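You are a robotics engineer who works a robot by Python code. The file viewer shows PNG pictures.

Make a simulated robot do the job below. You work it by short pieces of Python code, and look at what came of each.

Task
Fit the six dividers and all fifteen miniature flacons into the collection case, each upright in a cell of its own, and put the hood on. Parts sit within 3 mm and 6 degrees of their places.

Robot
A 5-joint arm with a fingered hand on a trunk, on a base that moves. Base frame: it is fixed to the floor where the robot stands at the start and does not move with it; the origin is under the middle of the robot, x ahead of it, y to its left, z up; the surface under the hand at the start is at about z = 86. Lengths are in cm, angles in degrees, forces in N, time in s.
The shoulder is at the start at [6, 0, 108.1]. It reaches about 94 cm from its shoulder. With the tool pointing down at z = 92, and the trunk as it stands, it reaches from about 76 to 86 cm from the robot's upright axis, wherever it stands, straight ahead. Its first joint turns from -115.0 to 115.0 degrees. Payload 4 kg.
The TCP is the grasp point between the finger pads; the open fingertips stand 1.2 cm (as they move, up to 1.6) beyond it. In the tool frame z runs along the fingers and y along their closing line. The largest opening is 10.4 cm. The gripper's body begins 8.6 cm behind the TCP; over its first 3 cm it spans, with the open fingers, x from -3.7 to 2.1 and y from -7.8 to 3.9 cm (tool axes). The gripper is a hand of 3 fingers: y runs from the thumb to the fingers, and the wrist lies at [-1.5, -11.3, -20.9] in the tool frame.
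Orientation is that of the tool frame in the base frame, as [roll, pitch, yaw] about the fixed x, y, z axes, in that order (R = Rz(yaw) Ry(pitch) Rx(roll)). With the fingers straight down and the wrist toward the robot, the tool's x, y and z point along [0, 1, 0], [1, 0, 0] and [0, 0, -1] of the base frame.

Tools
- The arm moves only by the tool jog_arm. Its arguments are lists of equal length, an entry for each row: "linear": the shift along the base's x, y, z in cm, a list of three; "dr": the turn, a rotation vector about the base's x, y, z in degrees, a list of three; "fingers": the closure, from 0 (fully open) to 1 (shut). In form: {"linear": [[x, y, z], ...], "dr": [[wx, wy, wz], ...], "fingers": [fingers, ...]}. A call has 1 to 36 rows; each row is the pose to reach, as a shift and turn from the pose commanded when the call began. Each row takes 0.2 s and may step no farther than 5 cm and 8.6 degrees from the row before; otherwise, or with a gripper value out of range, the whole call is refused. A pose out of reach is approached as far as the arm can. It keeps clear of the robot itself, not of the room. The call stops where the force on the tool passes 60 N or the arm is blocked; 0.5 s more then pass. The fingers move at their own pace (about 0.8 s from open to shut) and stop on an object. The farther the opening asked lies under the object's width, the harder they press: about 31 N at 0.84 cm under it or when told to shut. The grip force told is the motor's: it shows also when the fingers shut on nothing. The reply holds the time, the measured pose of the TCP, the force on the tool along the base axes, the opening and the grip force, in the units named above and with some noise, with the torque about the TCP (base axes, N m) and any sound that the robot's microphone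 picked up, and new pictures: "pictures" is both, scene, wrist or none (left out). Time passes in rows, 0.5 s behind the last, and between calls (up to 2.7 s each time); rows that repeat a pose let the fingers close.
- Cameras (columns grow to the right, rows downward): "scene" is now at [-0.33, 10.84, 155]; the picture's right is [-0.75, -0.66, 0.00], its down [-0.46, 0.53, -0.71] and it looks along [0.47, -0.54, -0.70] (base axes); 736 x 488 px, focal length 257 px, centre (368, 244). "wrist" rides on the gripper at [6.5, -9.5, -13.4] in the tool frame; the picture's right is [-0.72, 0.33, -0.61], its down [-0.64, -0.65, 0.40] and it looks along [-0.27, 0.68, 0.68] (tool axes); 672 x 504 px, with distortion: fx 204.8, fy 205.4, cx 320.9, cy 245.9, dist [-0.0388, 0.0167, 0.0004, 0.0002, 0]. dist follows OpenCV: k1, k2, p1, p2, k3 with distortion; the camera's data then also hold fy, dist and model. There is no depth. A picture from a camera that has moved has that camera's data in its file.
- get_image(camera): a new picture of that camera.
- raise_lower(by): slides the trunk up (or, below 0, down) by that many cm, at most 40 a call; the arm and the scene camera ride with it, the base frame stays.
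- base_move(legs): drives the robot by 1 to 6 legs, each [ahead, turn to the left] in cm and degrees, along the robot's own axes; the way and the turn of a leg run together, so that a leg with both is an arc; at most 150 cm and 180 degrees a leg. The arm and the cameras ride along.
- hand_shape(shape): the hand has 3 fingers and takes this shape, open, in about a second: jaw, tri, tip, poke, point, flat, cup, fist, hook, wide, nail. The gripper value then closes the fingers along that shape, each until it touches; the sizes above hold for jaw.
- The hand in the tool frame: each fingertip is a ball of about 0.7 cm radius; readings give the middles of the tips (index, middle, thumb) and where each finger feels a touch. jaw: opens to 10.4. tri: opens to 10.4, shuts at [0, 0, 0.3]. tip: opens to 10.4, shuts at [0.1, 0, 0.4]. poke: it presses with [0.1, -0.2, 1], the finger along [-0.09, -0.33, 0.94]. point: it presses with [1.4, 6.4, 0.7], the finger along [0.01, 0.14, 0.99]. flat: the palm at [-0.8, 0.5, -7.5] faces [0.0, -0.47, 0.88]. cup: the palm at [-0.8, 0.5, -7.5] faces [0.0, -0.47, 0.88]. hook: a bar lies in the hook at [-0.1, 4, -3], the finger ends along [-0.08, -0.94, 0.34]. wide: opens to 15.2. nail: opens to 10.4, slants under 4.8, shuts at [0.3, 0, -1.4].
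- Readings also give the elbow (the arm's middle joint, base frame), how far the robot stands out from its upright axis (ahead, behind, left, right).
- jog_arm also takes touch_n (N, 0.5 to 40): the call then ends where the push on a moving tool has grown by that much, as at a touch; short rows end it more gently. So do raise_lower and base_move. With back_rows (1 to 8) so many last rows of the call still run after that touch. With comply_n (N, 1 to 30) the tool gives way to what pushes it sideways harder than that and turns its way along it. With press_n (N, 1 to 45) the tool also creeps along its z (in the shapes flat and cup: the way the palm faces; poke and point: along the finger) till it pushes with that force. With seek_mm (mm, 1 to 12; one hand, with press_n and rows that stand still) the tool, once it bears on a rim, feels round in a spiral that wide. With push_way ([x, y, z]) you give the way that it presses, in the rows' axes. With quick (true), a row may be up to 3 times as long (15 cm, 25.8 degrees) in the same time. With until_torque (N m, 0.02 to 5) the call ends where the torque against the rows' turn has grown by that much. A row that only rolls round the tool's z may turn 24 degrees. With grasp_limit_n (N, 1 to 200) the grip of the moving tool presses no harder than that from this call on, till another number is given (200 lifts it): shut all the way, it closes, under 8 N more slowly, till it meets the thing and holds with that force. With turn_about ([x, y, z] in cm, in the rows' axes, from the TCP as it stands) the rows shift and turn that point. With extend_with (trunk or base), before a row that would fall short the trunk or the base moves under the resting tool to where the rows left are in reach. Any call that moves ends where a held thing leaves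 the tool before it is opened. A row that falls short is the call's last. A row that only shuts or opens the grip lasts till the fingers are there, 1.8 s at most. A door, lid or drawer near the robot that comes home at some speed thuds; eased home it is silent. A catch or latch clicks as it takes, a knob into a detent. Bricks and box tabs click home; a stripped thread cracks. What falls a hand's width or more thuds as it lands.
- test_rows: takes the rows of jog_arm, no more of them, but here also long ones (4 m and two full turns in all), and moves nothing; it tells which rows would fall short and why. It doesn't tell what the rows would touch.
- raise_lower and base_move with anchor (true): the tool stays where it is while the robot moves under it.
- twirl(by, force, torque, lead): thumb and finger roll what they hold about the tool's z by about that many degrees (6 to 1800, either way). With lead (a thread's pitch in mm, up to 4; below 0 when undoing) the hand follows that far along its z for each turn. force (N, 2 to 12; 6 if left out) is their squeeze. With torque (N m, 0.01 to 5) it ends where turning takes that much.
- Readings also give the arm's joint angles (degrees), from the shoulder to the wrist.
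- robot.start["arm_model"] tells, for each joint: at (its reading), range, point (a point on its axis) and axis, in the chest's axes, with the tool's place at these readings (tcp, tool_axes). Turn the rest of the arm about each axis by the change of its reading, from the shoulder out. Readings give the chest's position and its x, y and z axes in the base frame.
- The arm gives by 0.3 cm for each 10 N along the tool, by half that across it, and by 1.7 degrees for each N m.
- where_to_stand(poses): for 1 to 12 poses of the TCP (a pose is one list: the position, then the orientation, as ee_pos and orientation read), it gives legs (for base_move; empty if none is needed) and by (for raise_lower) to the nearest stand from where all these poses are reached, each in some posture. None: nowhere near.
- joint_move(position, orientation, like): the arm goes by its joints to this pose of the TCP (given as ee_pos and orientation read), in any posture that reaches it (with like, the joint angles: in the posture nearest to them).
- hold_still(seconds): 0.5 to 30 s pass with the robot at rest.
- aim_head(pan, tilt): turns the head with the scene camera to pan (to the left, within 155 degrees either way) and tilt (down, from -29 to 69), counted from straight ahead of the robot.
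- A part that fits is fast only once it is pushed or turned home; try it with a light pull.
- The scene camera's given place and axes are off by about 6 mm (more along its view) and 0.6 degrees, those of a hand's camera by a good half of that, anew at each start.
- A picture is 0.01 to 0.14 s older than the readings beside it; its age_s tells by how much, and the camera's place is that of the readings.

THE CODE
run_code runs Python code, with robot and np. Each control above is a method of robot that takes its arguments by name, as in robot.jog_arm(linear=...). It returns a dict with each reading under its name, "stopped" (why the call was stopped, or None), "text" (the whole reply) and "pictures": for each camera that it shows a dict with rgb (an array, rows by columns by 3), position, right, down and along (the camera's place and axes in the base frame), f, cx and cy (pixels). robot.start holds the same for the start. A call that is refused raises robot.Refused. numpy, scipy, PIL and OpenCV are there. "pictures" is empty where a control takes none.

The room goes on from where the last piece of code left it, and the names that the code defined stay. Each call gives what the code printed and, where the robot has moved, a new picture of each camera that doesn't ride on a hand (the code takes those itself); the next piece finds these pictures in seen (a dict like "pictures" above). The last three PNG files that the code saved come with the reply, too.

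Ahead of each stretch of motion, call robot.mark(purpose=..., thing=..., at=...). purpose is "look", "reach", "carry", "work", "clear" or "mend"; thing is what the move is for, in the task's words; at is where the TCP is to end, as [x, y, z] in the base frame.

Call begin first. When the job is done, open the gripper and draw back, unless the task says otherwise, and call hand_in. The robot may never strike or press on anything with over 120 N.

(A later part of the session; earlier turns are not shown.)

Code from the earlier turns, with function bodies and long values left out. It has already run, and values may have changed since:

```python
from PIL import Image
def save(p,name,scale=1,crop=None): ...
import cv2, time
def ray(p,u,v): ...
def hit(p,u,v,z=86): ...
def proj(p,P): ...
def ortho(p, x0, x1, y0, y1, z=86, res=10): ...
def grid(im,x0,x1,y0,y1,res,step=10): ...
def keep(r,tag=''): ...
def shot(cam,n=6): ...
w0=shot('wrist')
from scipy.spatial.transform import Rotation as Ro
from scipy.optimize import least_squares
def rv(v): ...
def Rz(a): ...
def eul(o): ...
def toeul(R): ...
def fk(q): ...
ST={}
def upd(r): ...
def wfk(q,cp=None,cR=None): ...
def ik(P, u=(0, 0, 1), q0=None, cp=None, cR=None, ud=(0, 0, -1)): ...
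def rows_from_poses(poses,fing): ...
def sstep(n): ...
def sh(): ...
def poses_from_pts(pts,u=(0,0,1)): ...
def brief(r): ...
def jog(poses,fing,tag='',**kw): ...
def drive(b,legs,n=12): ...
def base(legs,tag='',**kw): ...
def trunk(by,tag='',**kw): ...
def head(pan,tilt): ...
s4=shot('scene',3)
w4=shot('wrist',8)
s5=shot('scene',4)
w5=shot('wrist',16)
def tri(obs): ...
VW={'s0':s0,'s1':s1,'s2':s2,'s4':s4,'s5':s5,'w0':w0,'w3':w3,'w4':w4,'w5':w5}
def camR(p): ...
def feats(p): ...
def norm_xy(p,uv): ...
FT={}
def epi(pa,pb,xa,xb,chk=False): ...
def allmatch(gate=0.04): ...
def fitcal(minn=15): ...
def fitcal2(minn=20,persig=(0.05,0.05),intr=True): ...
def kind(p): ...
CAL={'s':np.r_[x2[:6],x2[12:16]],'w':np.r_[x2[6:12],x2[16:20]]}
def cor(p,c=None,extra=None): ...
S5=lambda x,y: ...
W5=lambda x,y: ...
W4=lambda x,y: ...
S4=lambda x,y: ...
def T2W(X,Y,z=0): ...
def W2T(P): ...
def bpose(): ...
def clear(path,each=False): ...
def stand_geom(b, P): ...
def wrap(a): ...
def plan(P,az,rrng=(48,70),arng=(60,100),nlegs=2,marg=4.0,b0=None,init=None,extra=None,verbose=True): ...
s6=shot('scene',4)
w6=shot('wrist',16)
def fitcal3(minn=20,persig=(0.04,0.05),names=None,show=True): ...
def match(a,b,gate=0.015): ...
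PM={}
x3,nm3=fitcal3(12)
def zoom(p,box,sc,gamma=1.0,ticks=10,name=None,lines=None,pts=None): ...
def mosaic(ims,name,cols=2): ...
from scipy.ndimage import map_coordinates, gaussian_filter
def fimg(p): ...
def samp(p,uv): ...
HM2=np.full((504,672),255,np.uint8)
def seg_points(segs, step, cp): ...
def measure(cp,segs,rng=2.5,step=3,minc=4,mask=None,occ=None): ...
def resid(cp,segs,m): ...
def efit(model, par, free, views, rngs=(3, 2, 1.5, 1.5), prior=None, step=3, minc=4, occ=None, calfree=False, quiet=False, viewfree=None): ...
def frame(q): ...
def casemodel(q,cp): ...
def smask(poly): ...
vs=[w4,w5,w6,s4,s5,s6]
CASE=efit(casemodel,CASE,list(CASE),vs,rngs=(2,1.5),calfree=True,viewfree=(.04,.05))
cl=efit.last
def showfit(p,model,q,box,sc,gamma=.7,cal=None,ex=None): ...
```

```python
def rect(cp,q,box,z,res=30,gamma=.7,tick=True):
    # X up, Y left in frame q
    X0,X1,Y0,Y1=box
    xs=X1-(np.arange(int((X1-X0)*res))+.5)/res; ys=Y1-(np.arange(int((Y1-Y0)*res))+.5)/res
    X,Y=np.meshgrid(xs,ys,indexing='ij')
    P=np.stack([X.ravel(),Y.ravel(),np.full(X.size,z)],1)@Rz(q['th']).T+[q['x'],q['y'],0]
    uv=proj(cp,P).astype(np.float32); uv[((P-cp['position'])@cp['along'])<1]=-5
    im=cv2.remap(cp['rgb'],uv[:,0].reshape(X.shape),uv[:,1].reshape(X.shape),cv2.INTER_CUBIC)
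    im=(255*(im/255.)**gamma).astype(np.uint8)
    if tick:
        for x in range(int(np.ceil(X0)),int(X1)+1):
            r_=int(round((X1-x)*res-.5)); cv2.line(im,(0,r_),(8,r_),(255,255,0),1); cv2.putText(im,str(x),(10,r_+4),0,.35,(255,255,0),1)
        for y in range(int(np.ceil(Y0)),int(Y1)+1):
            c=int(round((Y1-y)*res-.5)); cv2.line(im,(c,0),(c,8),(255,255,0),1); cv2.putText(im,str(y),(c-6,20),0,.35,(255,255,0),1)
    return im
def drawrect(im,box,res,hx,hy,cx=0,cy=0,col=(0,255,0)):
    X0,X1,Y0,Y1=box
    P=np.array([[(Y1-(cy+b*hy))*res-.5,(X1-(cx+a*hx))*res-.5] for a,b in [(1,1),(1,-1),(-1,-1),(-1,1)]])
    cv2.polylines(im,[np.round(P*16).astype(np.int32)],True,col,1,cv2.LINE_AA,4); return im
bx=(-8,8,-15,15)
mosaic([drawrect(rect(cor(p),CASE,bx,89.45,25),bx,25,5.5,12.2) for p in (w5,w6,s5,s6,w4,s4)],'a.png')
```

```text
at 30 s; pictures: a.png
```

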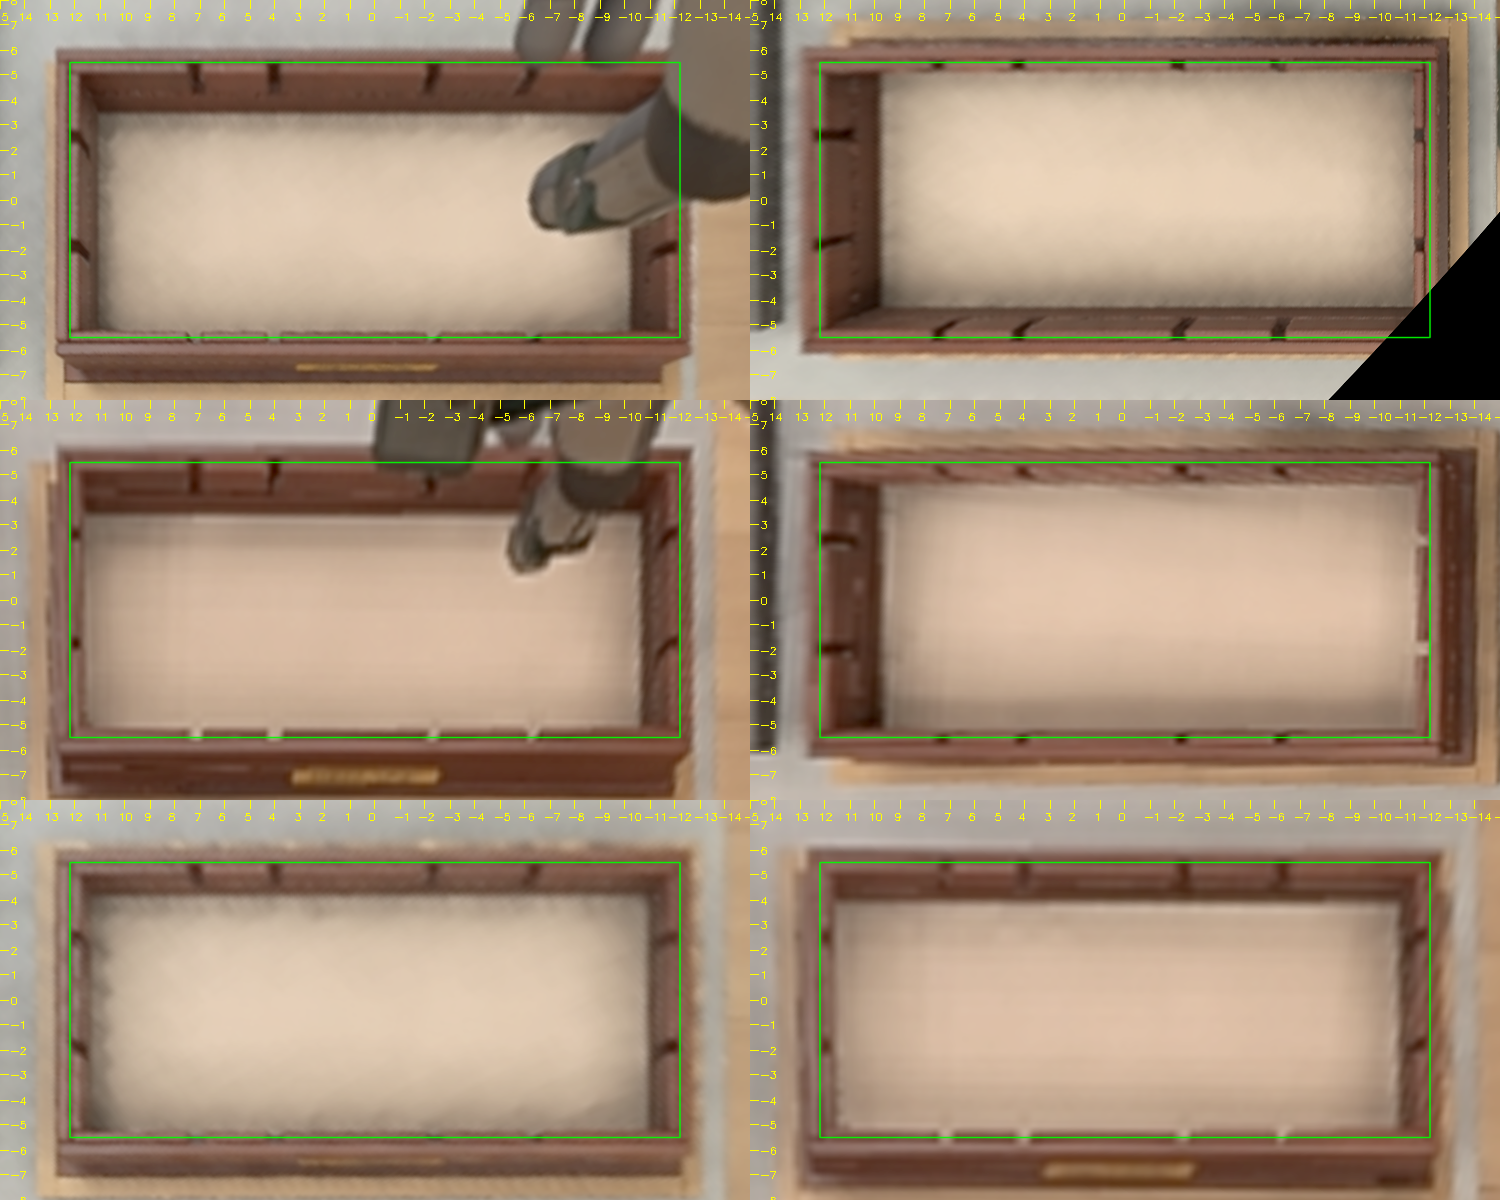

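```python
def casemodel(q,cp):
    F=frame(q); L=(cp['position']-[q['x'],q['y'],0])@Rz(q['th']); S=[]
    ix,iy,zt,zf,tw=[q[k] for k in ['ix','iy','zt','zf','tw']]; ax=ix+tw; ay=iy+tw
    def sl(h,d): return abs(d)/h
    for sg in (1,-1):
        # far outer silhouettes, only where the plinth is hidden behind the wall
        if (ax-sg*L[0])/(L[2]-zt)>0.3: S.append((F(sg*ax,-ay+.4,zt-.04),F(sg*ax,ay-.4,zt-.04)))
        if (ay-sg*L[1])/(L[2]-zt)>0.3: S.append((F(-ax+.4,sg*ay,zt-.04),F(ax-.4,sg*ay,zt-.04)))
        if sg*L[0]>ix: S.append((F(sg*ix,-iy+1.5,zt-.04),F(sg*ix,iy-2.5,zt-.04)))
        else: S.append((F(sg*ix,-iy+2,zf),F(sg*ix,iy-1,zf)))
        if sg*L[1]>iy: S.append((F(-ix+1,sg*iy,zt-.04),F(ix-1,sg*iy,zt-.04)))
        else: S.append((F(-ix+2,sg*iy,zf),F(ix-1,sg*iy,zf)))
    return S
def slotsegs(q):
    F=frame(q); S=[]; zt=q['zt']
    for sg in (1,-1):
        for k in ('y1','y2','y3','y4'): S.append((F(sg*(q['ix']+.1),q[k],zt),F(sg*(q['ix']+.3),q[k],zt)))
        for k in ('x1','x2'): S.append((F(q[k],sg*(q['iy']+.1),zt),F(q[k],sg*(q['iy']+.3),zt)))
    return S
def slotmeas(cp,q,only=None):
    S=slotsegs(q); out=dict(i=[],t=[],uv=[],n=[]); mask=cp['raw'].get('mask',HM2 if kind(cp)=='w' else None); H,Wd=cp['rgb'].shape[:2]
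    for i,(a,b) in enumerate(S):
        if only is not None and i not in only: continue
        m=(a+b)/2; e=np.cross([0,0,1],b-a); e/=np.linalg.norm(e); ss=np.arange(-1,1.001,.02)
        if (m-cp['position'])@cp['along']<3: continue
        uv=proj(cp,m+ss[:,None]*e)
        if uv.min()<2 or uv[:,0].max()>Wd-3 or uv[:,1].max()>H-3: continue
        if mask is not None and (mask[uv[:,1].astype(int),uv[:,0].astype(int)]==0).any(): continue
        c=samp(cp,uv); bg=np.median(np.r_[c[:20],c[-20:]],0); d=np.linalg.norm(c-bg,axis=1); d[:15]=0;d[-15:]=0
        if d.max()<15: continue
        wgt=np.maximum(d-d.max()*.35,0); s_=(wgt*ss).sum()/wgt.sum()
        u=proj(cp,[m+s_*e,m+s_*e+(b-a)]); dd=u[1]-u[0]; dd/=np.linalg.norm(dd)
        out['i'].append(i);out['t'].append([.5]);out['uv'].append(u[0]);out['n'].append([-dd[1],dd[0]])
    return {k:np.array(v) for k,v in out.items()}
CASE=dict(x=18.62,y=-55.45,th=-6.8,ix=5.25,iy=11.7,tw=.95,zt=89.45,zf=87.0,y1=7.1,y2=3.95,y3=-2.35,y4=-6.3,x1=2.55,x2=-1.85)
def joint(terms,par,iters=((2.5,1),(1.5,.4),(1.2,.35)),minn=15,persig=(.05,.05),names=None):
    # terms: list of (viewname, model(q,cp), measure(cp,q,rng), weight)
    prs=[(k,v) for k,v in PM.items() if v is not None and len(v[0])>=minn and (names is None or (k[0] in names and k[1] in names))]
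    names=sorted({n for k,v in prs for n in k}|{t[0] for t in terms}); free=list(par); nn=len(names); RR={n:camR(VW[n]) for n in names}
    x=np.r_[CAL['s'],CAL['w'],np.zeros(6*nn),[par[k] for k in free]]
    def unp(x):
        c={'s':x[:10],'w':x[10:20]}
        return c,{n:x[20+6*i:26+6*i] for i,n in enumerate(names)},dict(zip(free,x[20+6*nn:]))
    def dirs(cp,a,xy):
        y=xy.copy(); r2=(xy[:,:2]**2).sum(1,keepdims=True); y[:,:2]=xy[:,:2]*(1+a[6]/100+a[9]/100*r2)+a[7:9]/230
        d=y@np.array([cp['right'],cp['down'],cp['along']]); return d/np.linalg.norm(d,axis=1)[:,None]
    for rg,SC in iters:
        c,e,q=unp(x); cp0={n:cor(VW[n],c[kind(VW[n])],e[n]) for n in names}
        ms=[t[2](cp0[t[0]],q,rg) for t in terms]
        def f(x,split=False):
            c,e,q=unp(x); cp={n:cor(VW[n],c[kind(VW[n])],e[n]) for n in names}; E=[]
            for (a,b),v in prs:
                da=dirs(cp[a],c[kind(VW[a])],v[0]);db=dirs(cp[b],c[kind(VW[b])],v[1]);t=cp[b]['position']-cp[a]['position'];t/=np.linalg.norm(t)
                na=np.cross(t,da);nb=np.cross(t,db); E.append(230*(na*db).sum(1)/np.sqrt((na**2).sum(1)+(nb**2).sum(1)))
            E=np.concatenate(E); E=np.sign(E)*np.sqrt(np.log1p((E/SC)**2))*SC
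            G=[resid(cp[t[0]],t[1](q,cp0[t[0]]),m) if m is not None and len(m['i']) else np.zeros(0) for t,m in zip(terms,ms)]
            if split: return G
            G=np.concatenate([t[3]*np.sign(g)*np.sqrt(np.log1p((g/(SC*1.5))**2))*SC*1.5 for t,g in zip(terms,G)])
            return np.r_[E,G,x[:20]*.2,x[20:20+6*nn]/np.tile(np.repeat(persig,3),nn)*.25,(x[20+6*nn:]-[par[k] for k in free])*.05]
        so=least_squares(f,x,max_nfev=8); x=so.x
    c,e,q=unp(x); sd=np.sqrt(np.diag(np.linalg.inv(so.jac.T@so.jac)))*.25
    print('s',c['s'],'\nw',c['w'],'\nsd',sd[:20]); print(' '.join('%s=%.2f(%.2f)'%(k,q[k],s) for k,s in zip(free,sd[20+6*nn:])))
    print([(t[0],len(g),round(float(np.median(np.abs(g))),2) if len(g) else 0) for t,g in zip(terms,f(x,True))])
    print({n:e[n].round(2).tolist() for n in names if np.abs(e[n]).max()>.06})
    return c,e,q
terms=[]
for n in ['w4','w5','w6','s4','s5','s6']:
    terms.append((n,casemodel,lambda cp,q,rg:measure(cp,casemodel(q,cp),rg,4),.4))
    terms.append((n,lambda q,cp:slotsegs(q),lambda cp,q,rg:slotmeas(cp,q),1.))
t0=time.time(); cj,ej,qj=joint(terms,CASE); print(time.time()-t0)
mosaic([drawrect(rect(cor(VW[n],cj[n[0]],ej[n]),qj,bx,qj['zt'],25),bx,25,qj['ix'],qj['iy']) for n in ['w5','w6','s5','s6']],'a.png')
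```

```text
s [ 0.54  0.44 -0.38 -0.48 -0.21  0.05 -0.38  0.48  0.55 -0.19] 
w [ 0.21 -0.22 -0.39  0.25  0.21  0.22 -0.43 -0.24  0.73 -0.16] 
sd [0.05 0.2  0.3  0.06 0.04 0.04 0.14 0.18 0.25 0.05 0.21 0.15 0.24 0.05 0.07 0.04 0.13 0.27 0.21 0.05]
x=18.59(0.04) y=-55.41(0.03) th=-6.81(0.05) ix=5.16(0.01) iy=11.73(0.02) tw=0.99(0.01) zt=89.58(0.34) zf=87.04(0.35) y1=7.20(0.02) y2=4.01(0.02) y3=-2.35(0.02) y4=-6.32(0.02) x1=2.58(0.01) x2=-1.78(0.01)
[('w4', 115, 0.16), ('w4', 12, 0.12), ('w5', 162, 0.11), ('w5', 9, 0.22), ('w6', 228, 0.08), ('w6', 12, 0.07), ('s4', 78, 0.2), ('s4', 12, 0.13), ('s5', 82, 0.13), ('s5', 10, 0.09), ('s6', 70, 0.17), ('s6', 12, 0.05)]
{'w5': [0.03, -0.05, 0.0, 0.01, 0.01, -0.09]}
27.027230739593506
at 30 s; pictures: a.png
```

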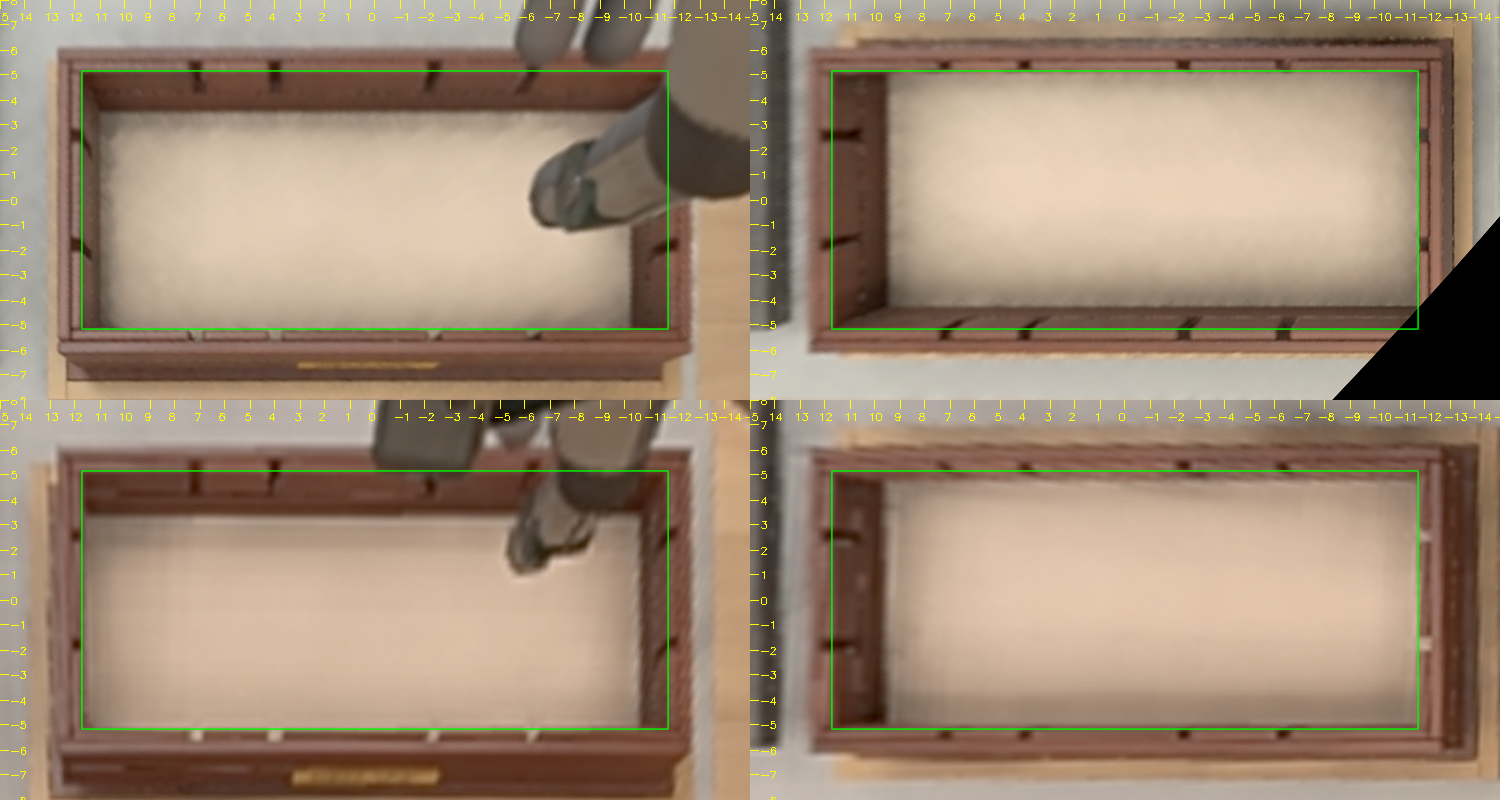

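```python
CAL=cj; CASE=qj
for n in ej: VW[n]['extra']=ej[n]
def shot(cam,n=None):
    n=n or (12 if cam=='wrist' else 3)
    ps=[robot.get_image(camera=cam)['pictures'][cam] for i in range(n)]
    p=dict(ps[-1]); p['rgb']=np.clip(np.mean([q['rgb'].astype(float) for q in ps],0)+.5,0,255).astype(np.uint8)
    p['tp']=ST['p'].copy(); p['tR']=ST['R'].copy(); p['tips']=np.array(ST['r']['fingertips'])
    return p
w6['tp']=ST['p'].copy(); w6['tR']=ST['R'].copy(); w6['tips']=np.array(ST['r']['fingertips'])
print('cam in tool',ST['R'].T@(w6['position']-ST['p']),ST['R'].T@camR(w6))
print('start',eul([180,0,55.5]).T@(w0['position']-[58.28,-33.86,120.31]),eul([180,0,55.5]).T@camR(w0))
def ballcirc(cp,c,rad=.7):
    d=c-cp['position'];d/=np.linalg.norm(d);a=np.cross(d,[1,0,0]);a/=np.linalg.norm(a);b=np.cross(d,a)
    P=[c+rad*(np.cos(t)*a+np.sin(t)*b) for t in np.linspace(0,2*np.pi,17)]
    return [(P[i],P[i+1]) for i in range(16)]
c6=cor(w6)
L=sum([ballcirc(c6,ST['p']+ST['R']@t) for t in w6['tips']],[])
zoom(c6,(280,235,370,335),8,.7,lines=L,name='a.png')
def face(cp,q,Y,box,res=40,gamma=.8):
    X0,X1,z0,z1=box
    xs=X0+(np.arange(int((X1-X0)*res))+.5)/res; zs=z1-(np.arange(int((z1-z0)*res))+.5)/res
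    Z,X=np.meshgrid(zs,xs,indexing='ij')
    P=np.stack([X.ravel(),np.full(X.size,Y),Z.ravel()],1)@Rz(q['th']).T+[q['x'],q['y'],0]
    uv=proj(cp,P).astype(np.float32)
    im=cv2.remap(cp['rgb'],uv[:,0].reshape(X.shape),uv[:,1].reshape(X.shape),cv2.INTER_CUBIC); im=(255*(im/255.)**gamma).astype(np.uint8)
    for x in range(int(np.ceil(X0)),int(X1)+1):
        c=int(round((x-X0)*res-.5)); cv2.line(im,(c,0),(c,8),(255,255,0),1); cv2.putText(im,str(x),(c-6,20),0,.35,(255,255,0),1)
    for z in range(int(np.ceil(z0)),int(z1)+1):
        c=int(round((z1-z)*res-.5)); cv2.line(im,(0,c),(8,c),(255,255,0),1); cv2.putText(im,str(z),(10,c+4),0,.35,(255,255,0),1)
    return im
C0=np.array([CASE['x'],CASE['y'],0]);TH=CASE['th']
for nm,ob in [('d1n',[W5(50,617),W4(157,566),S5(400,560)]),('d1f',[W5(656,377),W4(387,400),S5(450,113)]),('d2f',[W5(605,332),W4(363,381),S5(387,113)])]: print(nm,W2T(tri(ob)[0]))
mosaic([face(cor(w5),CASE,Y,(-8,20,85.5,90.5),50) for Y in (18.2,21.25,24.3,27.35)],'b.png',1)
```

```text
cam in tool [  6.48  -9.42 -13.43] [[-0.72 -0.64 -0.27]
 [ 0.32 -0.65  0.68]
 [-0.61  0.4   0.68]]
start [  6.49  -9.41 -13.26] [[-0.72 -0.64 -0.27]
 [ 0.33 -0.65  0.68]
 [-0.61  0.4   0.68]]
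d1n [-6.09 18.45 89.22]
d1f [17.64 18.34 89.37]
d2f [17.81 21.44 89.22]
at 30 s; pictures: a.png, b.png
```

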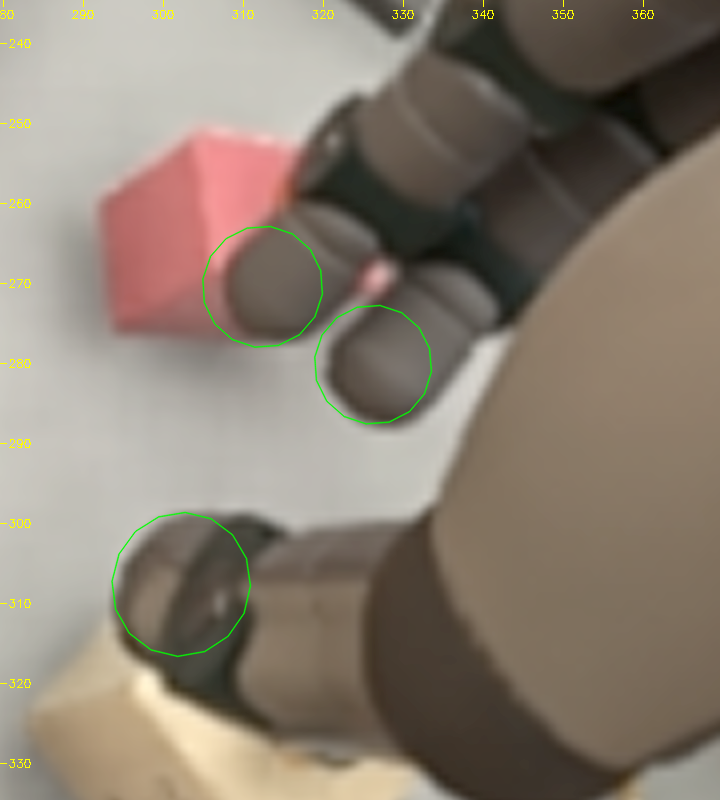

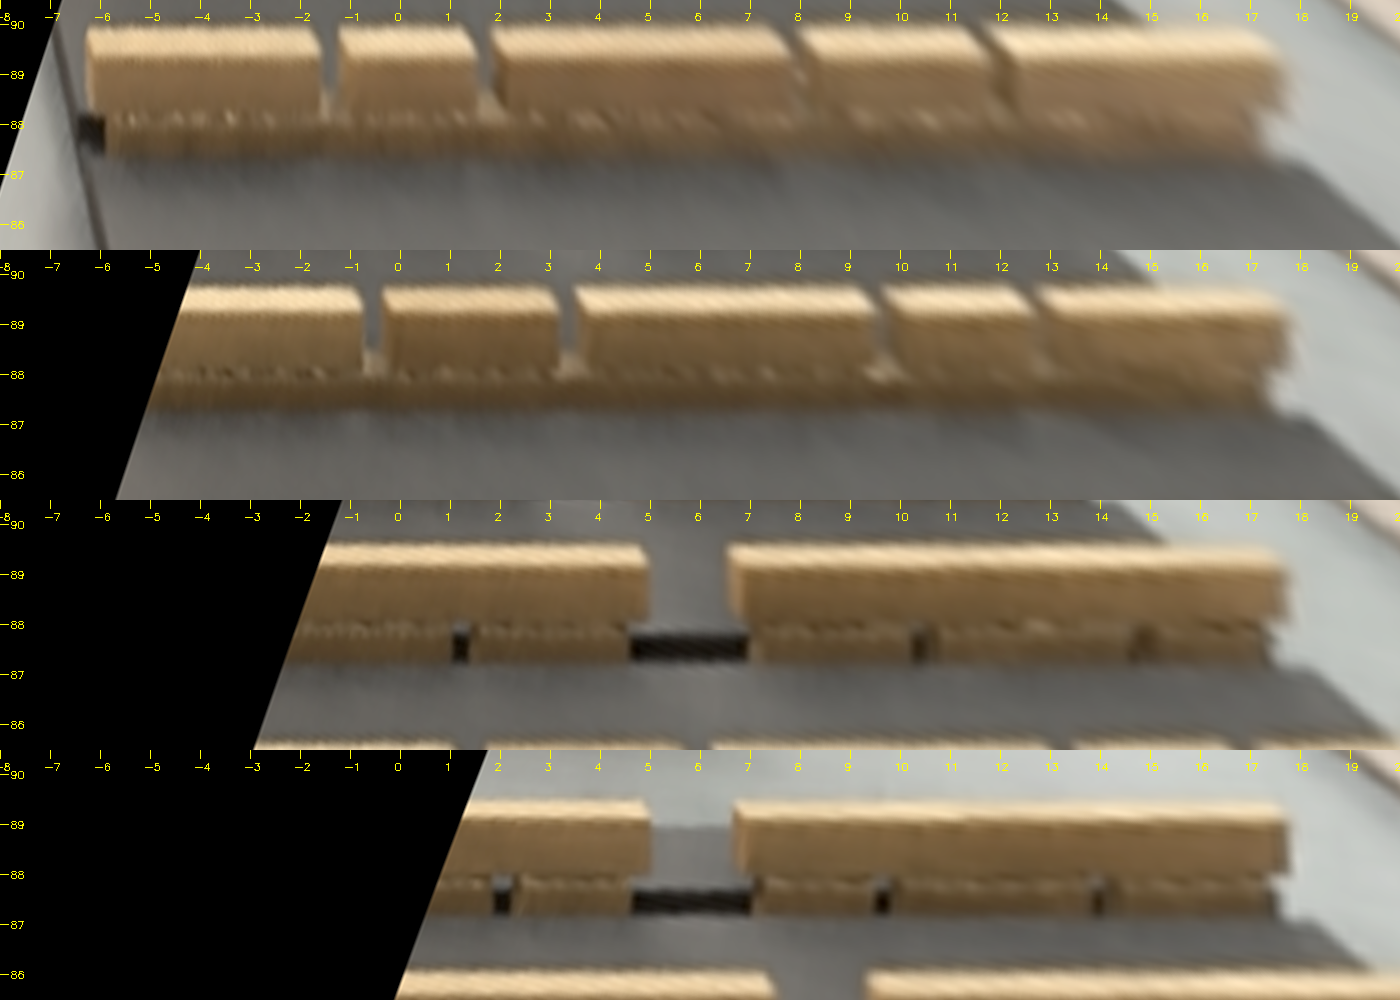

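```python
DOWN=np.array([0,0,-1.])
def blend(wps,rad=4):
    wps=[np.array(w,float) for w in wps]; out=[wps[0]]
    for a,b,c in zip(wps[:-2],wps[1:-1],wps[2:]):
        la,lc=np.linalg.norm(a-b),np.linalg.norm(c-b)
        ra=min(rad,la*(.5 if a is not wps[0] else .7)); rc=min(rad,lc*(.5 if c is not wps[-1] else .7))
        p,q=b+(a-b)/max(la,1e-6)*ra,b+(c-b)/max(lc,1e-6)*rc
        out+=[(1-t)**2*p+2*t*(1-t)*b+t*t*q for t in np.linspace(0,1,12)]
    out.append(wps[-1]); return np.array(out)
def sample(wps,v=4.0,rad=4,nmin=1):
    P=blend(wps,rad); s_=np.r_[0,np.cumsum(np.linalg.norm(np.diff(P,axis=0),axis=1))]
    n=max(nmin,int(np.ceil(s_[-1]/v/.78))); assert n<=36,n
    t=sstep(n); return np.stack([np.interp(t*s_[-1],s_,P[:,k]) for k in range(3)],1),t
CL={'f':.78}
def go(wps,u=None,f=None,v=4.0,rad=4,nmin=1,hold=0,frac=(0,1),ufrac=(0,1),tag='',test=False,**kw):
    if np.ndim(wps)==1: wps=[wps]
    pts,t=sample([ST['p']]+list(wps),v,rad,nmin)
    u0=ST['R'].T@DOWN; u=u0 if u is None else np.array(u,float)
    tt=np.clip((t-ufrac[0])/(ufrac[1]-ufrac[0]),0,1)
    po=poses_from_pts(pts,u0+tt[:,None]*(u-u0)); po+=[po[-1]]*hold
    f0=CL['f']; f=f0 if f is None else f
    ff=list(f0+(f-f0)*np.clip((t-frac[0])/(frac[1]-frac[0]),0,1))+[f]*hold
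    if test: print(robot.test_rows(**rows_from_poses(po,ff))['text']); return
    r=jog(po,ff,tag,**kw); CL['f']=f
    print('   err',ST['p']-pts[-1],np.degrees(Ro.from_matrix(ST['R']@po[-1][1].T).as_rotvec()))
    return r
def u_for_y(P,yaw,q0=None):
    q,e=ik(np.array(P,float),(0,1,0),q0,ud=(np.cos(np.radians(yaw)),np.sin(np.radians(yaw)),0))
    if e>.05: print('u_for_y residual',e)
    return wfk(q)[1].T@DOWN,q
def closure(wd): return float(np.interp(wd,[0.1,2.42,10.35],[1,.78,0]))
G=T2W(5.5,18.4,89.05)
u,q=u_for_y(G,90+TH); print(G,u,q)
robot.mark(purpose='reach',thing='first long divider',at=G.tolist())
r=go([T2W(6.5,12,98),G+[0,0,4]],u,closure(1.6),tag='over d1')
w7=shot('wrist'); s7=shot('scene'); VW['w7']=w7
print('cam in tool',ST['R'].T@(w7['position']-ST['p']),r['fingertips'])
zoom(w7,(0,100,440,440),3,.8,20,'a.png');
```

```text
[ 26.23 -37.79  89.05] [-0.02  0.    1.  ] [-92.38  39.42  58.82  44.73   2.14]
STOP: None time_s 32.9 | ee_pos [26.61, -37.84, 92.87] | orientation [180.0, -1.3, 172.9] | wrist_force [-0.7, 0.0, 0.3] | ft_torque [-0.01, 0.01, -0.01] | width 1.62 | grip_force 0.1 | joint angles [-92.0, 39.3, 0.0, 52.7, 0.0, 50.9, 2.0] | robot x, y, heading [15.39, -108.56, -7.2] | chest position [15.57, -108.33, 87.48]
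  >> joints allow a turn about the tool's z of: [0.0, 0.0]
   err [ 0.38 -0.05 -0.18] [ 0.    0.03 -0.3 ]
cam in tool [  6.46  -9.41 -13.39] [[0.59, 1.48, 0.41], [-1.11, 1.55, 0.4], [-0.02, -1.6, 0.28]]
at 33 s; pictures: scene, a.png
```

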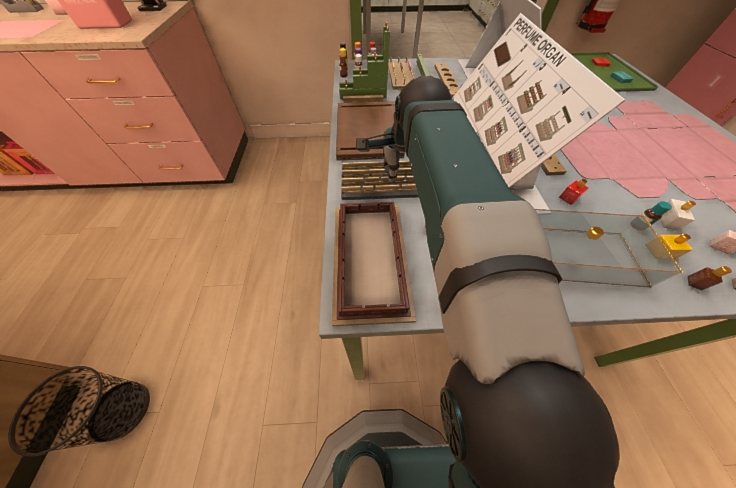

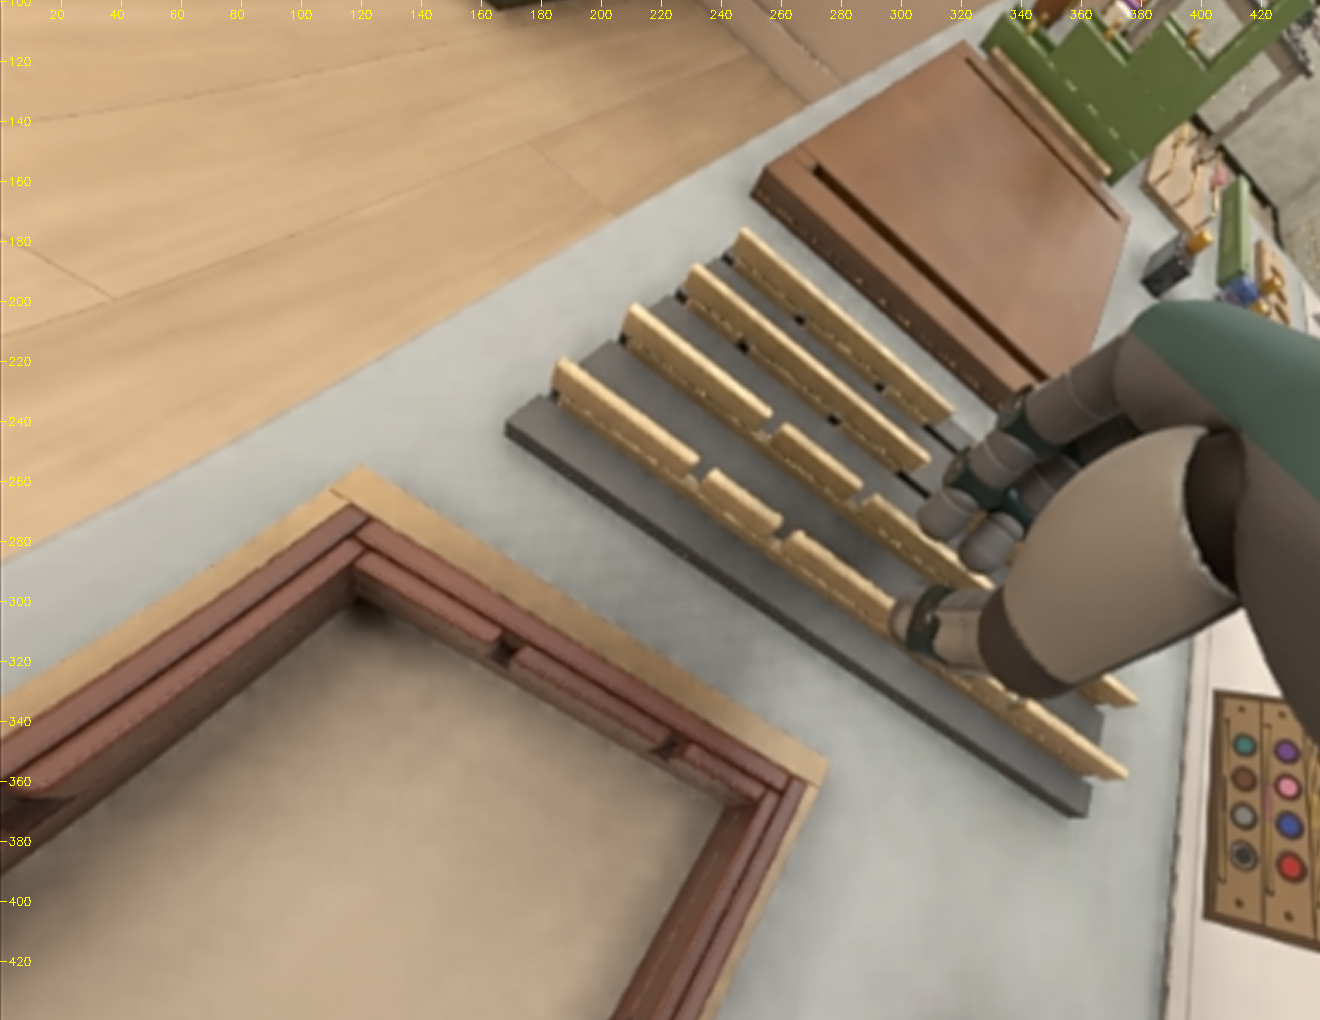

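```python
print(robot.test_rows(linear=[[0,0,0]],dr=[[0,0,0]],fingers=[CL['f']])['text'])
print((ST['p']+np.array(ST['r']['fingertips'])@ST['R'].T))
DV=dict(t=.34,H=2.5,he=1.25,ear=.36,nw=.46)
def dframe(q):
    R=Rz(q['yaw'])@rv([0,q['pit'],0])@rv([q['lean'],0,0]); o=np.array([q['x'],q['y'],q['z']]); return o,R
def divmodel(q,cp,notch,top=True,bottom=False,ends=True,near=True):
    o,R=dframe(q); F=lambda a,b,c:o+R@np.array([a,b,c]); L=(cp['position']-o)@R
    t=q.get('t',DV['t']); Lh=q['Lh']; sb=np.sign(L[1]); S=[]; he=DV['he']; H=q.get('H',DV['H']); nw=q.get('nw',DV['nw']); ear=q.get('ear',DV['ear'])
    cuts=[-Lh]+[x for n in notch for x in (n-nw/2,n+nw/2)]+[Lh]
    for a,b in (zip(cuts[::2],cuts[1::2]) if top else [(-Lh,Lh)]):
        S.append((F(a+.25,-sb*t/2,-.03),F(b-.25,-sb*t/2,-.03)))
        if near: S.append((F(a+.25,sb*t/2,-.03),F(b-.25,sb*t/2,-.03)))
        if ends:
            for e,sg in ((a,-1),(b,1)):
                sees=sg*(L[0]-e)>0
                if abs(e)<Lh and abs(L[0]-e)>abs(L[1])*.6:
                    continue
                S.append((F(e,(-sb if sees else sb)*t/2,-.3),F(e,(-sb if sees else sb)*t/2,-he+(.15 if abs(e)==Lh else .55))))
    if bottom:
        cuts=[-Lh+ear]+([x for n in notch for x in (n-nw/2,n+nw/2)] if not top else [])+[Lh-ear]
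        for a,b in zip(cuts[::2],cuts[1::2]): S.append((F(a+.3,sb*t/2,-H+.03),F(b-.3,sb*t/2,-H+.03)))
    return S
NL=[-7.2,-4.01,2.35,6.32]
def mk(X,Y,Lh): P=T2W(X,Y,89.4); return dict(x=P[0],y=P[1],z=89.4,yaw=TH,pit=0,lean=0,Lh=Lh,t=.34)
HM2=np.full((504,672),255,np.uint8)
cv2.fillPoly(HM2,[np.array([(302,268),(314,245),(338,224),(378,197),(420,200),(560,243),(672,218),(672,504),(545,504),(490,400),(420,328),(400,315),(350,336),(325,332),(293,318),(293,295),(305,285)])],0)
m1=lambda q,cp:divmodel(q,cp,NL)
D1=efit(m1,mk(5.75,18.4,12.02),['x','y','z','yaw','Lh','t'],[w5,w6,w7],rngs=(2,1.5,1.2),step=2,viewfree=(.04,.04))
print(W2T([D1['x'],D1['y'],D1['z']]))
ex=efit.last['ex']
mosaic([zoom(cor(w7,None,ex[2]),(170,205,390,370),6,.8,20,lines=m1(D1,cor(w7)))],'a.png',1)
```

```text
every row is in reach
fingertips at the last pose, as now bent (base frame): [[25.9, -36.3, 92.7], [27.5, -36.5, 92.7], [26.1, -39.4, 92.8]]
[[ 26.2  -36.3   92.47]
 [ 27.89 -36.44  92.44]
 [ 26.43 -39.43  92.59]]
x=26.74(0.08) y=-37.73(0.08) z=89.27(0.11) yaw=-6.80(0.06) Lh=12.11(0.08) t=0.34(0.01)
  n,med [(178, 0.05), (116, 0.38), (145, 0.08)]
[[-0.01 -0.04 -0.02  0.02 -0.01  0.01]
 [-0.01  0.   -0.   -0.   -0.    0.  ]
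 [-0.02  0.03 -0.01 -0.01 -0.01 -0.  ]]
[ 6.   18.52 89.27]
at 33 s; pictures: scene, a.png
```

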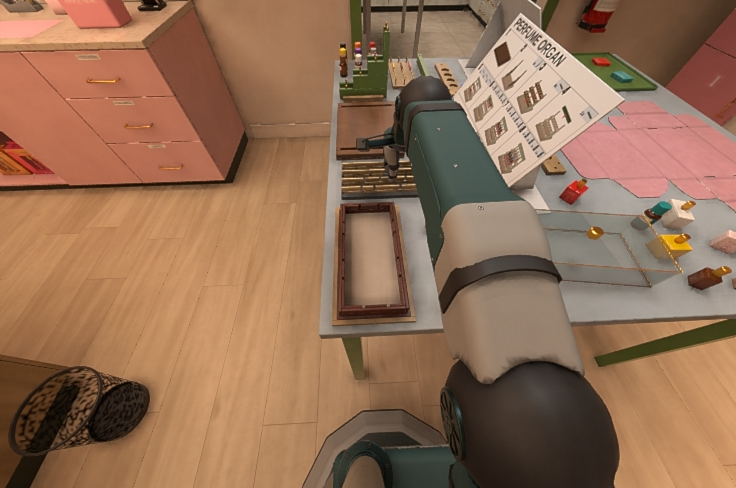

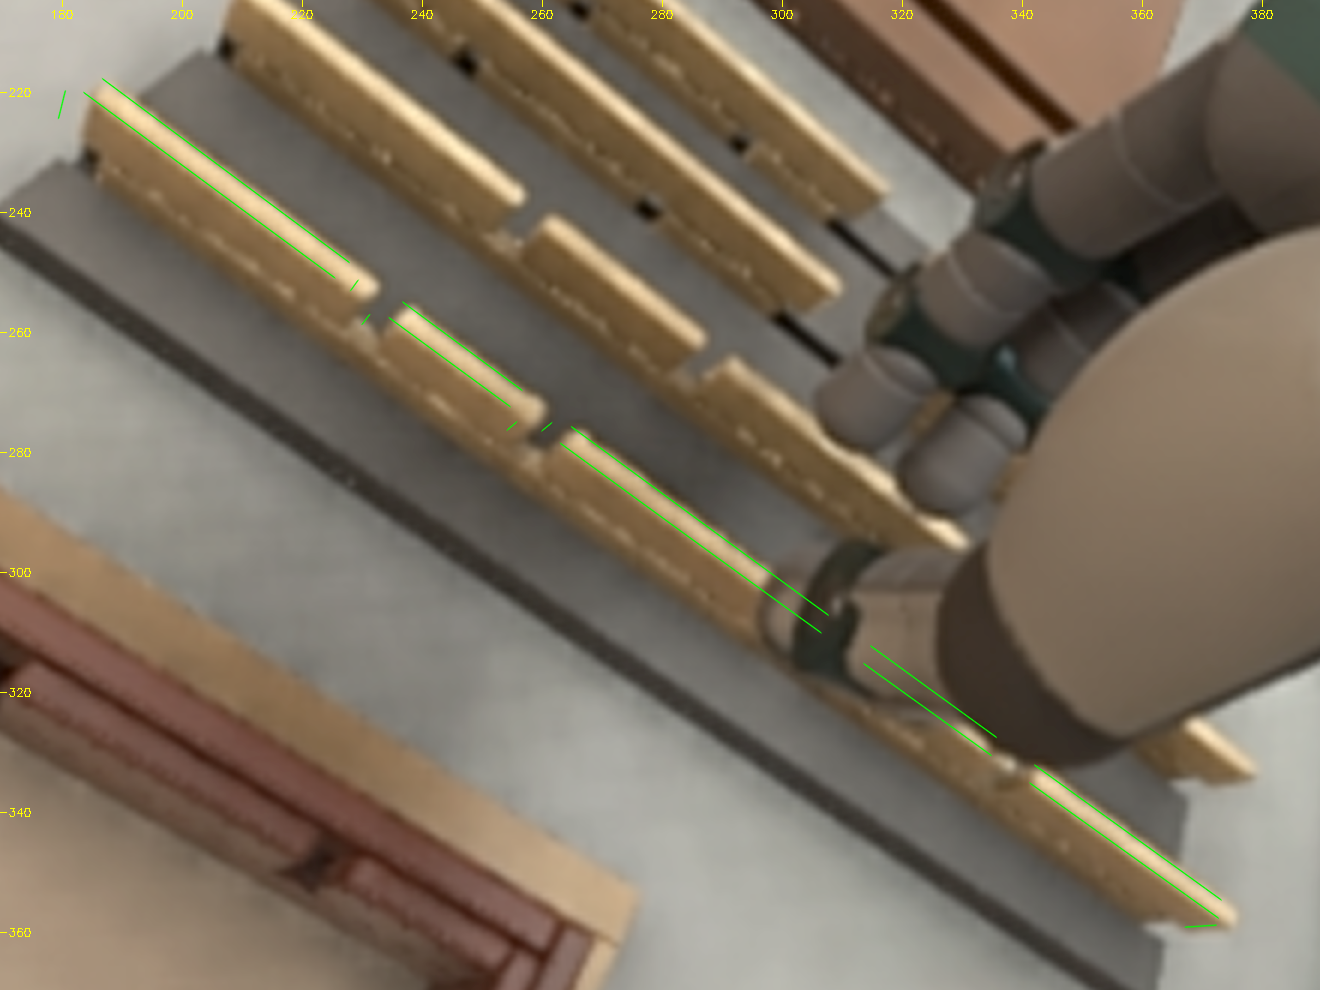

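```python
def divmodel(q,cp,notch,top=True,bottom=False,ends=True,near=True):
    o,R=dframe(q); F=lambda a,b,c:o+R@np.array([a,b,c]); L=(cp['position']-o)@R
    t=q.get('t',DV['t']); Lh=q['Lh']; sb=np.sign(L[1]); S=[]; he=DV['he']; H=q.get('H',DV['H']); nw=q.get('nw',DV['nw']); ear=q.get('ear',DV['ear'])
    cuts=[-Lh]+([x for n in notch for x in (n-nw/2,n+nw/2)] if top else [])+[Lh]
    for a,b in zip(cuts[::2],cuts[1::2]):
        S.append((F(a+.25,-sb*t/2,-.03),F(b-.25,-sb*t/2,-.03)))
        if near: S.append((F(a+.25,sb*t/2,-.03),F(b-.25,sb*t/2,-.03)))
        if ends:
            for e in (a,b):
                for k in (-.04,0,.04): S.append((F(e,k-.02,-.02),F(e,k+.02,-.02)))
    if bottom:
        cuts=[-Lh+ear]+([x for n in notch for x in (n-nw/2,n+nw/2)] if not top else [])+[Lh-ear]
        for a,b in zip(cuts[::2],cuts[1::2]): S.append((F(a+.3,sb*t/2,-H+.03),F(b-.3,sb*t/2,-H+.03)))
    return S
D1=efit(m1,dict(mk(6.1,18.52,11.98),z=89.3,nw=.55),['x','y','z','yaw','Lh','t','nw'],[w5,w7],rngs=(2,1.5,1.2),step=2,viewfree=(.04,.04))
print(W2T([D1['x'],D1['y'],D1['z']]))
ex=efit.last['ex']
mosaic([zoom(cor(w7,None,ex[1]),(170,205,390,370),4,.8,20,lines=m1(D1,cor(w7))),zoom(cor(w5,None,ex[0]),(0,100,240,230),4,.8,20,lines=m1(D1,cor(w5)))],'a.png',1)
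```

```text
x=27.07(0.05) y=-37.47(0.07) z=88.75(0.11) yaw=-6.81(0.06) Lh=12.24(0.06) t=0.36(0.01) nw=0.54(0.05)
  n,med [(199, 0.05), (151, 0.07)]
[[-0.   -0.04 -0.    0.01 -0.01  0.01]
 [-0.03  0.01 -0.02 -0.   -0.01  0.  ]]
[ 6.3  18.81 88.75]
at 33 s; pictures: a.png
```

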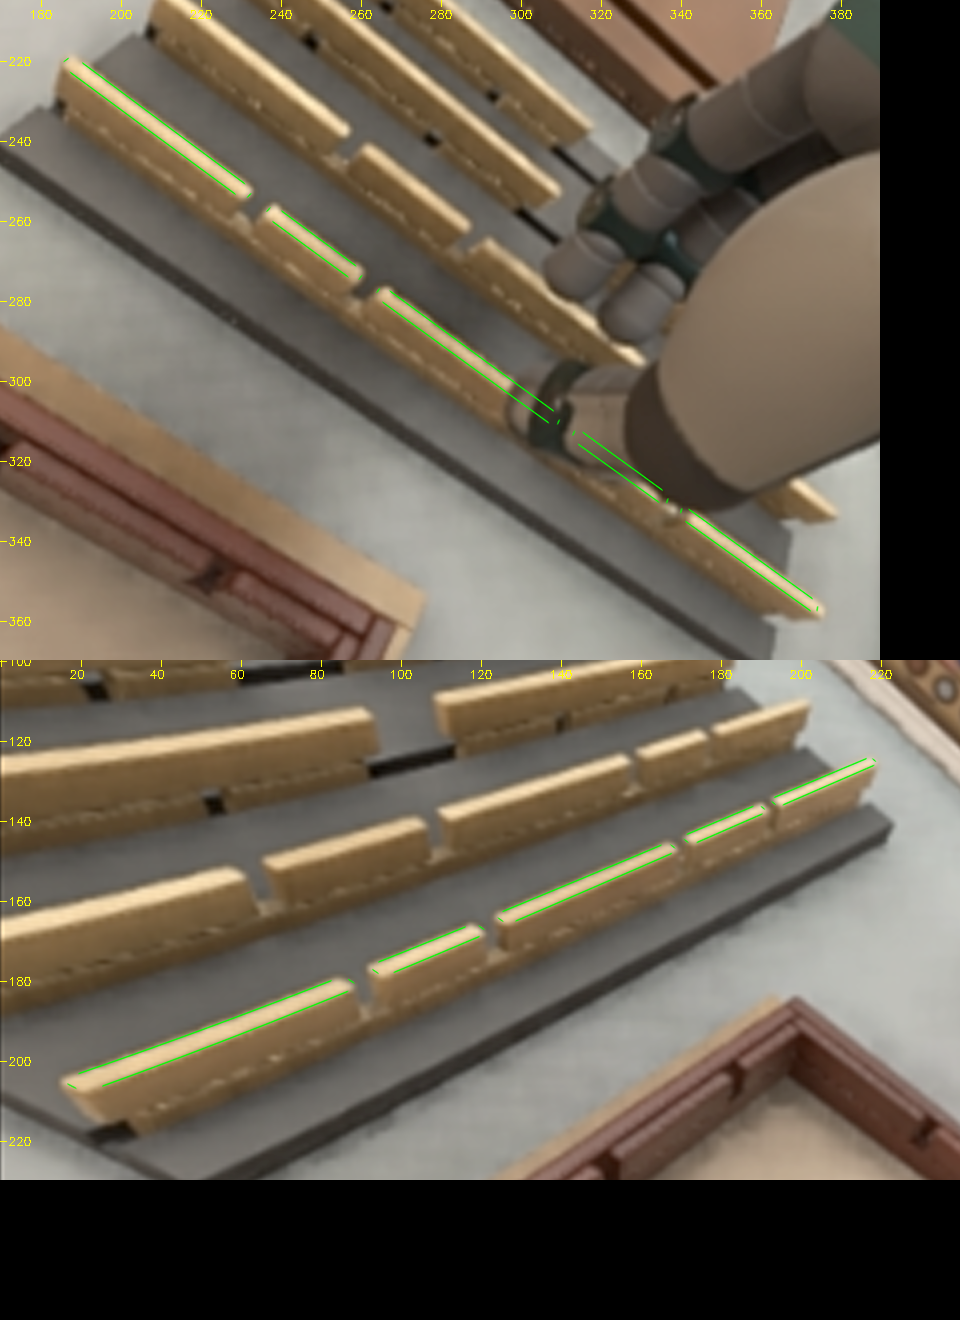

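```python
vs=[w4,w5,w6,w7,s4,s5]
m1f=lambda q,cp:divmodel(q,cp,NL,near=(kind(cp)=='w' and np.linalg.norm(cp['position']-[q['x'],q['y'],q['z']])<36))
D1=efit(m1f,dict(mk(6.1,18.52,12.05),z=89.25,nw=.55),['x','y','z','yaw','Lh','nw'],vs,rngs=(1.5,1.2,1.),step=2,viewfree=(.05,.04))
print(W2T([D1['x'],D1['y'],D1['z']]))
ex=efit.last['ex']; b2=(-7.5,19.5,17,20)
ims=[]
for j,p in enumerate(vs):
    im=rect(cor(p,None,ex[j]+p.get('extra',0)),CASE,b2,D1['z'],50,.9,False); T=W2T([D1['x'],D1['y'],0])
    drawrect(im,b2,50,D1['Lh'],.17,T[0],T[1])
    for n in NL: drawrect(im,b2,50,.001,.5,T[0]+n,T[1],(255,0,0))
    ims.append(np.ascontiguousarray(np.rot90(im,-1)))
mosaic(ims,'a.png',1)
```

```text
x=26.74(0.04) y=-37.68(0.04) z=89.16(0.07) yaw=-6.78(0.06) Lh=12.09(0.04) nw=0.52(0.04)
  n,med [(86, 0.1), (202, 0.06), (76, 0.09), (145, 0.08), (58, 0.16), (61, 0.09)]
[[-0.01 -0.02 -0.02  0.   -0.01  0.01]
 [-0.01 -0.02 -0.03  0.02 -0.01  0.  ]
 [-0.01  0.01 -0.   -0.   -0.01  0.  ]
 [-0.02  0.05 -0.01 -0.01 -0.   -0.  ]
 [ 0.    0.   -0.   -0.    0.   -0.  ]
 [-0.   -0.   -0.    0.   -0.    0.  ]]
[ 6.   18.57 89.16]
at 33 s; pictures: a.png
```

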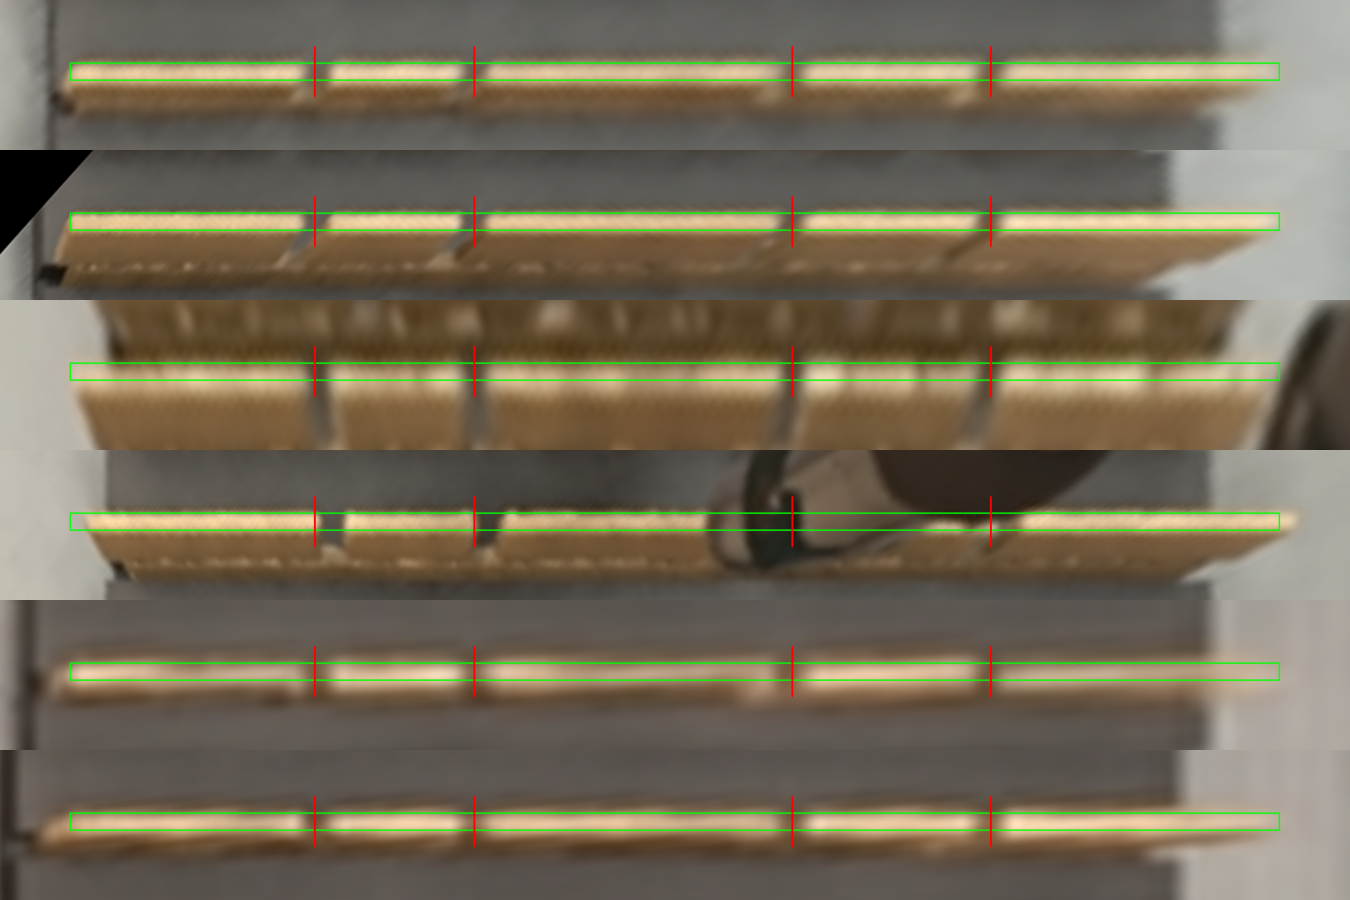

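```python
rr=robot.get_image(camera='wrist'); print(rr['text'],rr['taken'])
w7b=shot('wrist')
print(w7b['position']-w7['position'],np.degrees(Ro.from_matrix(camR(w7b)@camR(w7).T).as_rotvec()),w7b['age_s'],w7['age_s'])
g=lambda p:cv2.cvtColor(p['rgb'],cv2.COLOR_RGB2GRAY).astype(np.float32)[160:288,170:298]
print(cv2.phaseCorrelate(g(w7),g(w7b),cv2.createHanningWindow((128,128),cv2.CV_32F)))
print(seen['scene']['position'],s7['position'],s6['position'])
T=lambda v:None
for p in (w6,w7,w7b):
    q=efit(casemodel,CASE,['x','y','th'],[p],rngs=(4,2,1.5)); print(W2T([q['x'],q['y'],0]))
mosaic([drawrect(rect(cor(p),CASE,bx,CASE['zt'],25),bx,25,CASE['ix'],CASE['iy']) for p in (w7,w7b)],'a.png')
```

```text
taken 
[0. 0. 0.] [0. 0. 0.] 0.117 0.117
((-0.002797289879609366, -0.0044085436588119364), 0.9966626307577826)
[ 13.09 -82.91 132.8 ] [ 13.09 -82.91 132.8 ] [ 13.08 -82.92 132.8 ]
x=18.59(0.01) y=-55.41(0.01) th=-6.79(0.07)
  n,med [(283, 0.09)]
[ 0. -0.  0.]
x=18.63(0.04) y=-55.36(0.01) th=-6.79(0.30)
  n,med [(47, 0.08)]
[0.03 0.05 0.  ]
x=18.62(0.04) y=-55.36(0.01) th=-6.77(0.30)
  n,med [(48, 0.08)]
[0.03 0.05 0.  ]
at 33 s; pictures: a.png
```

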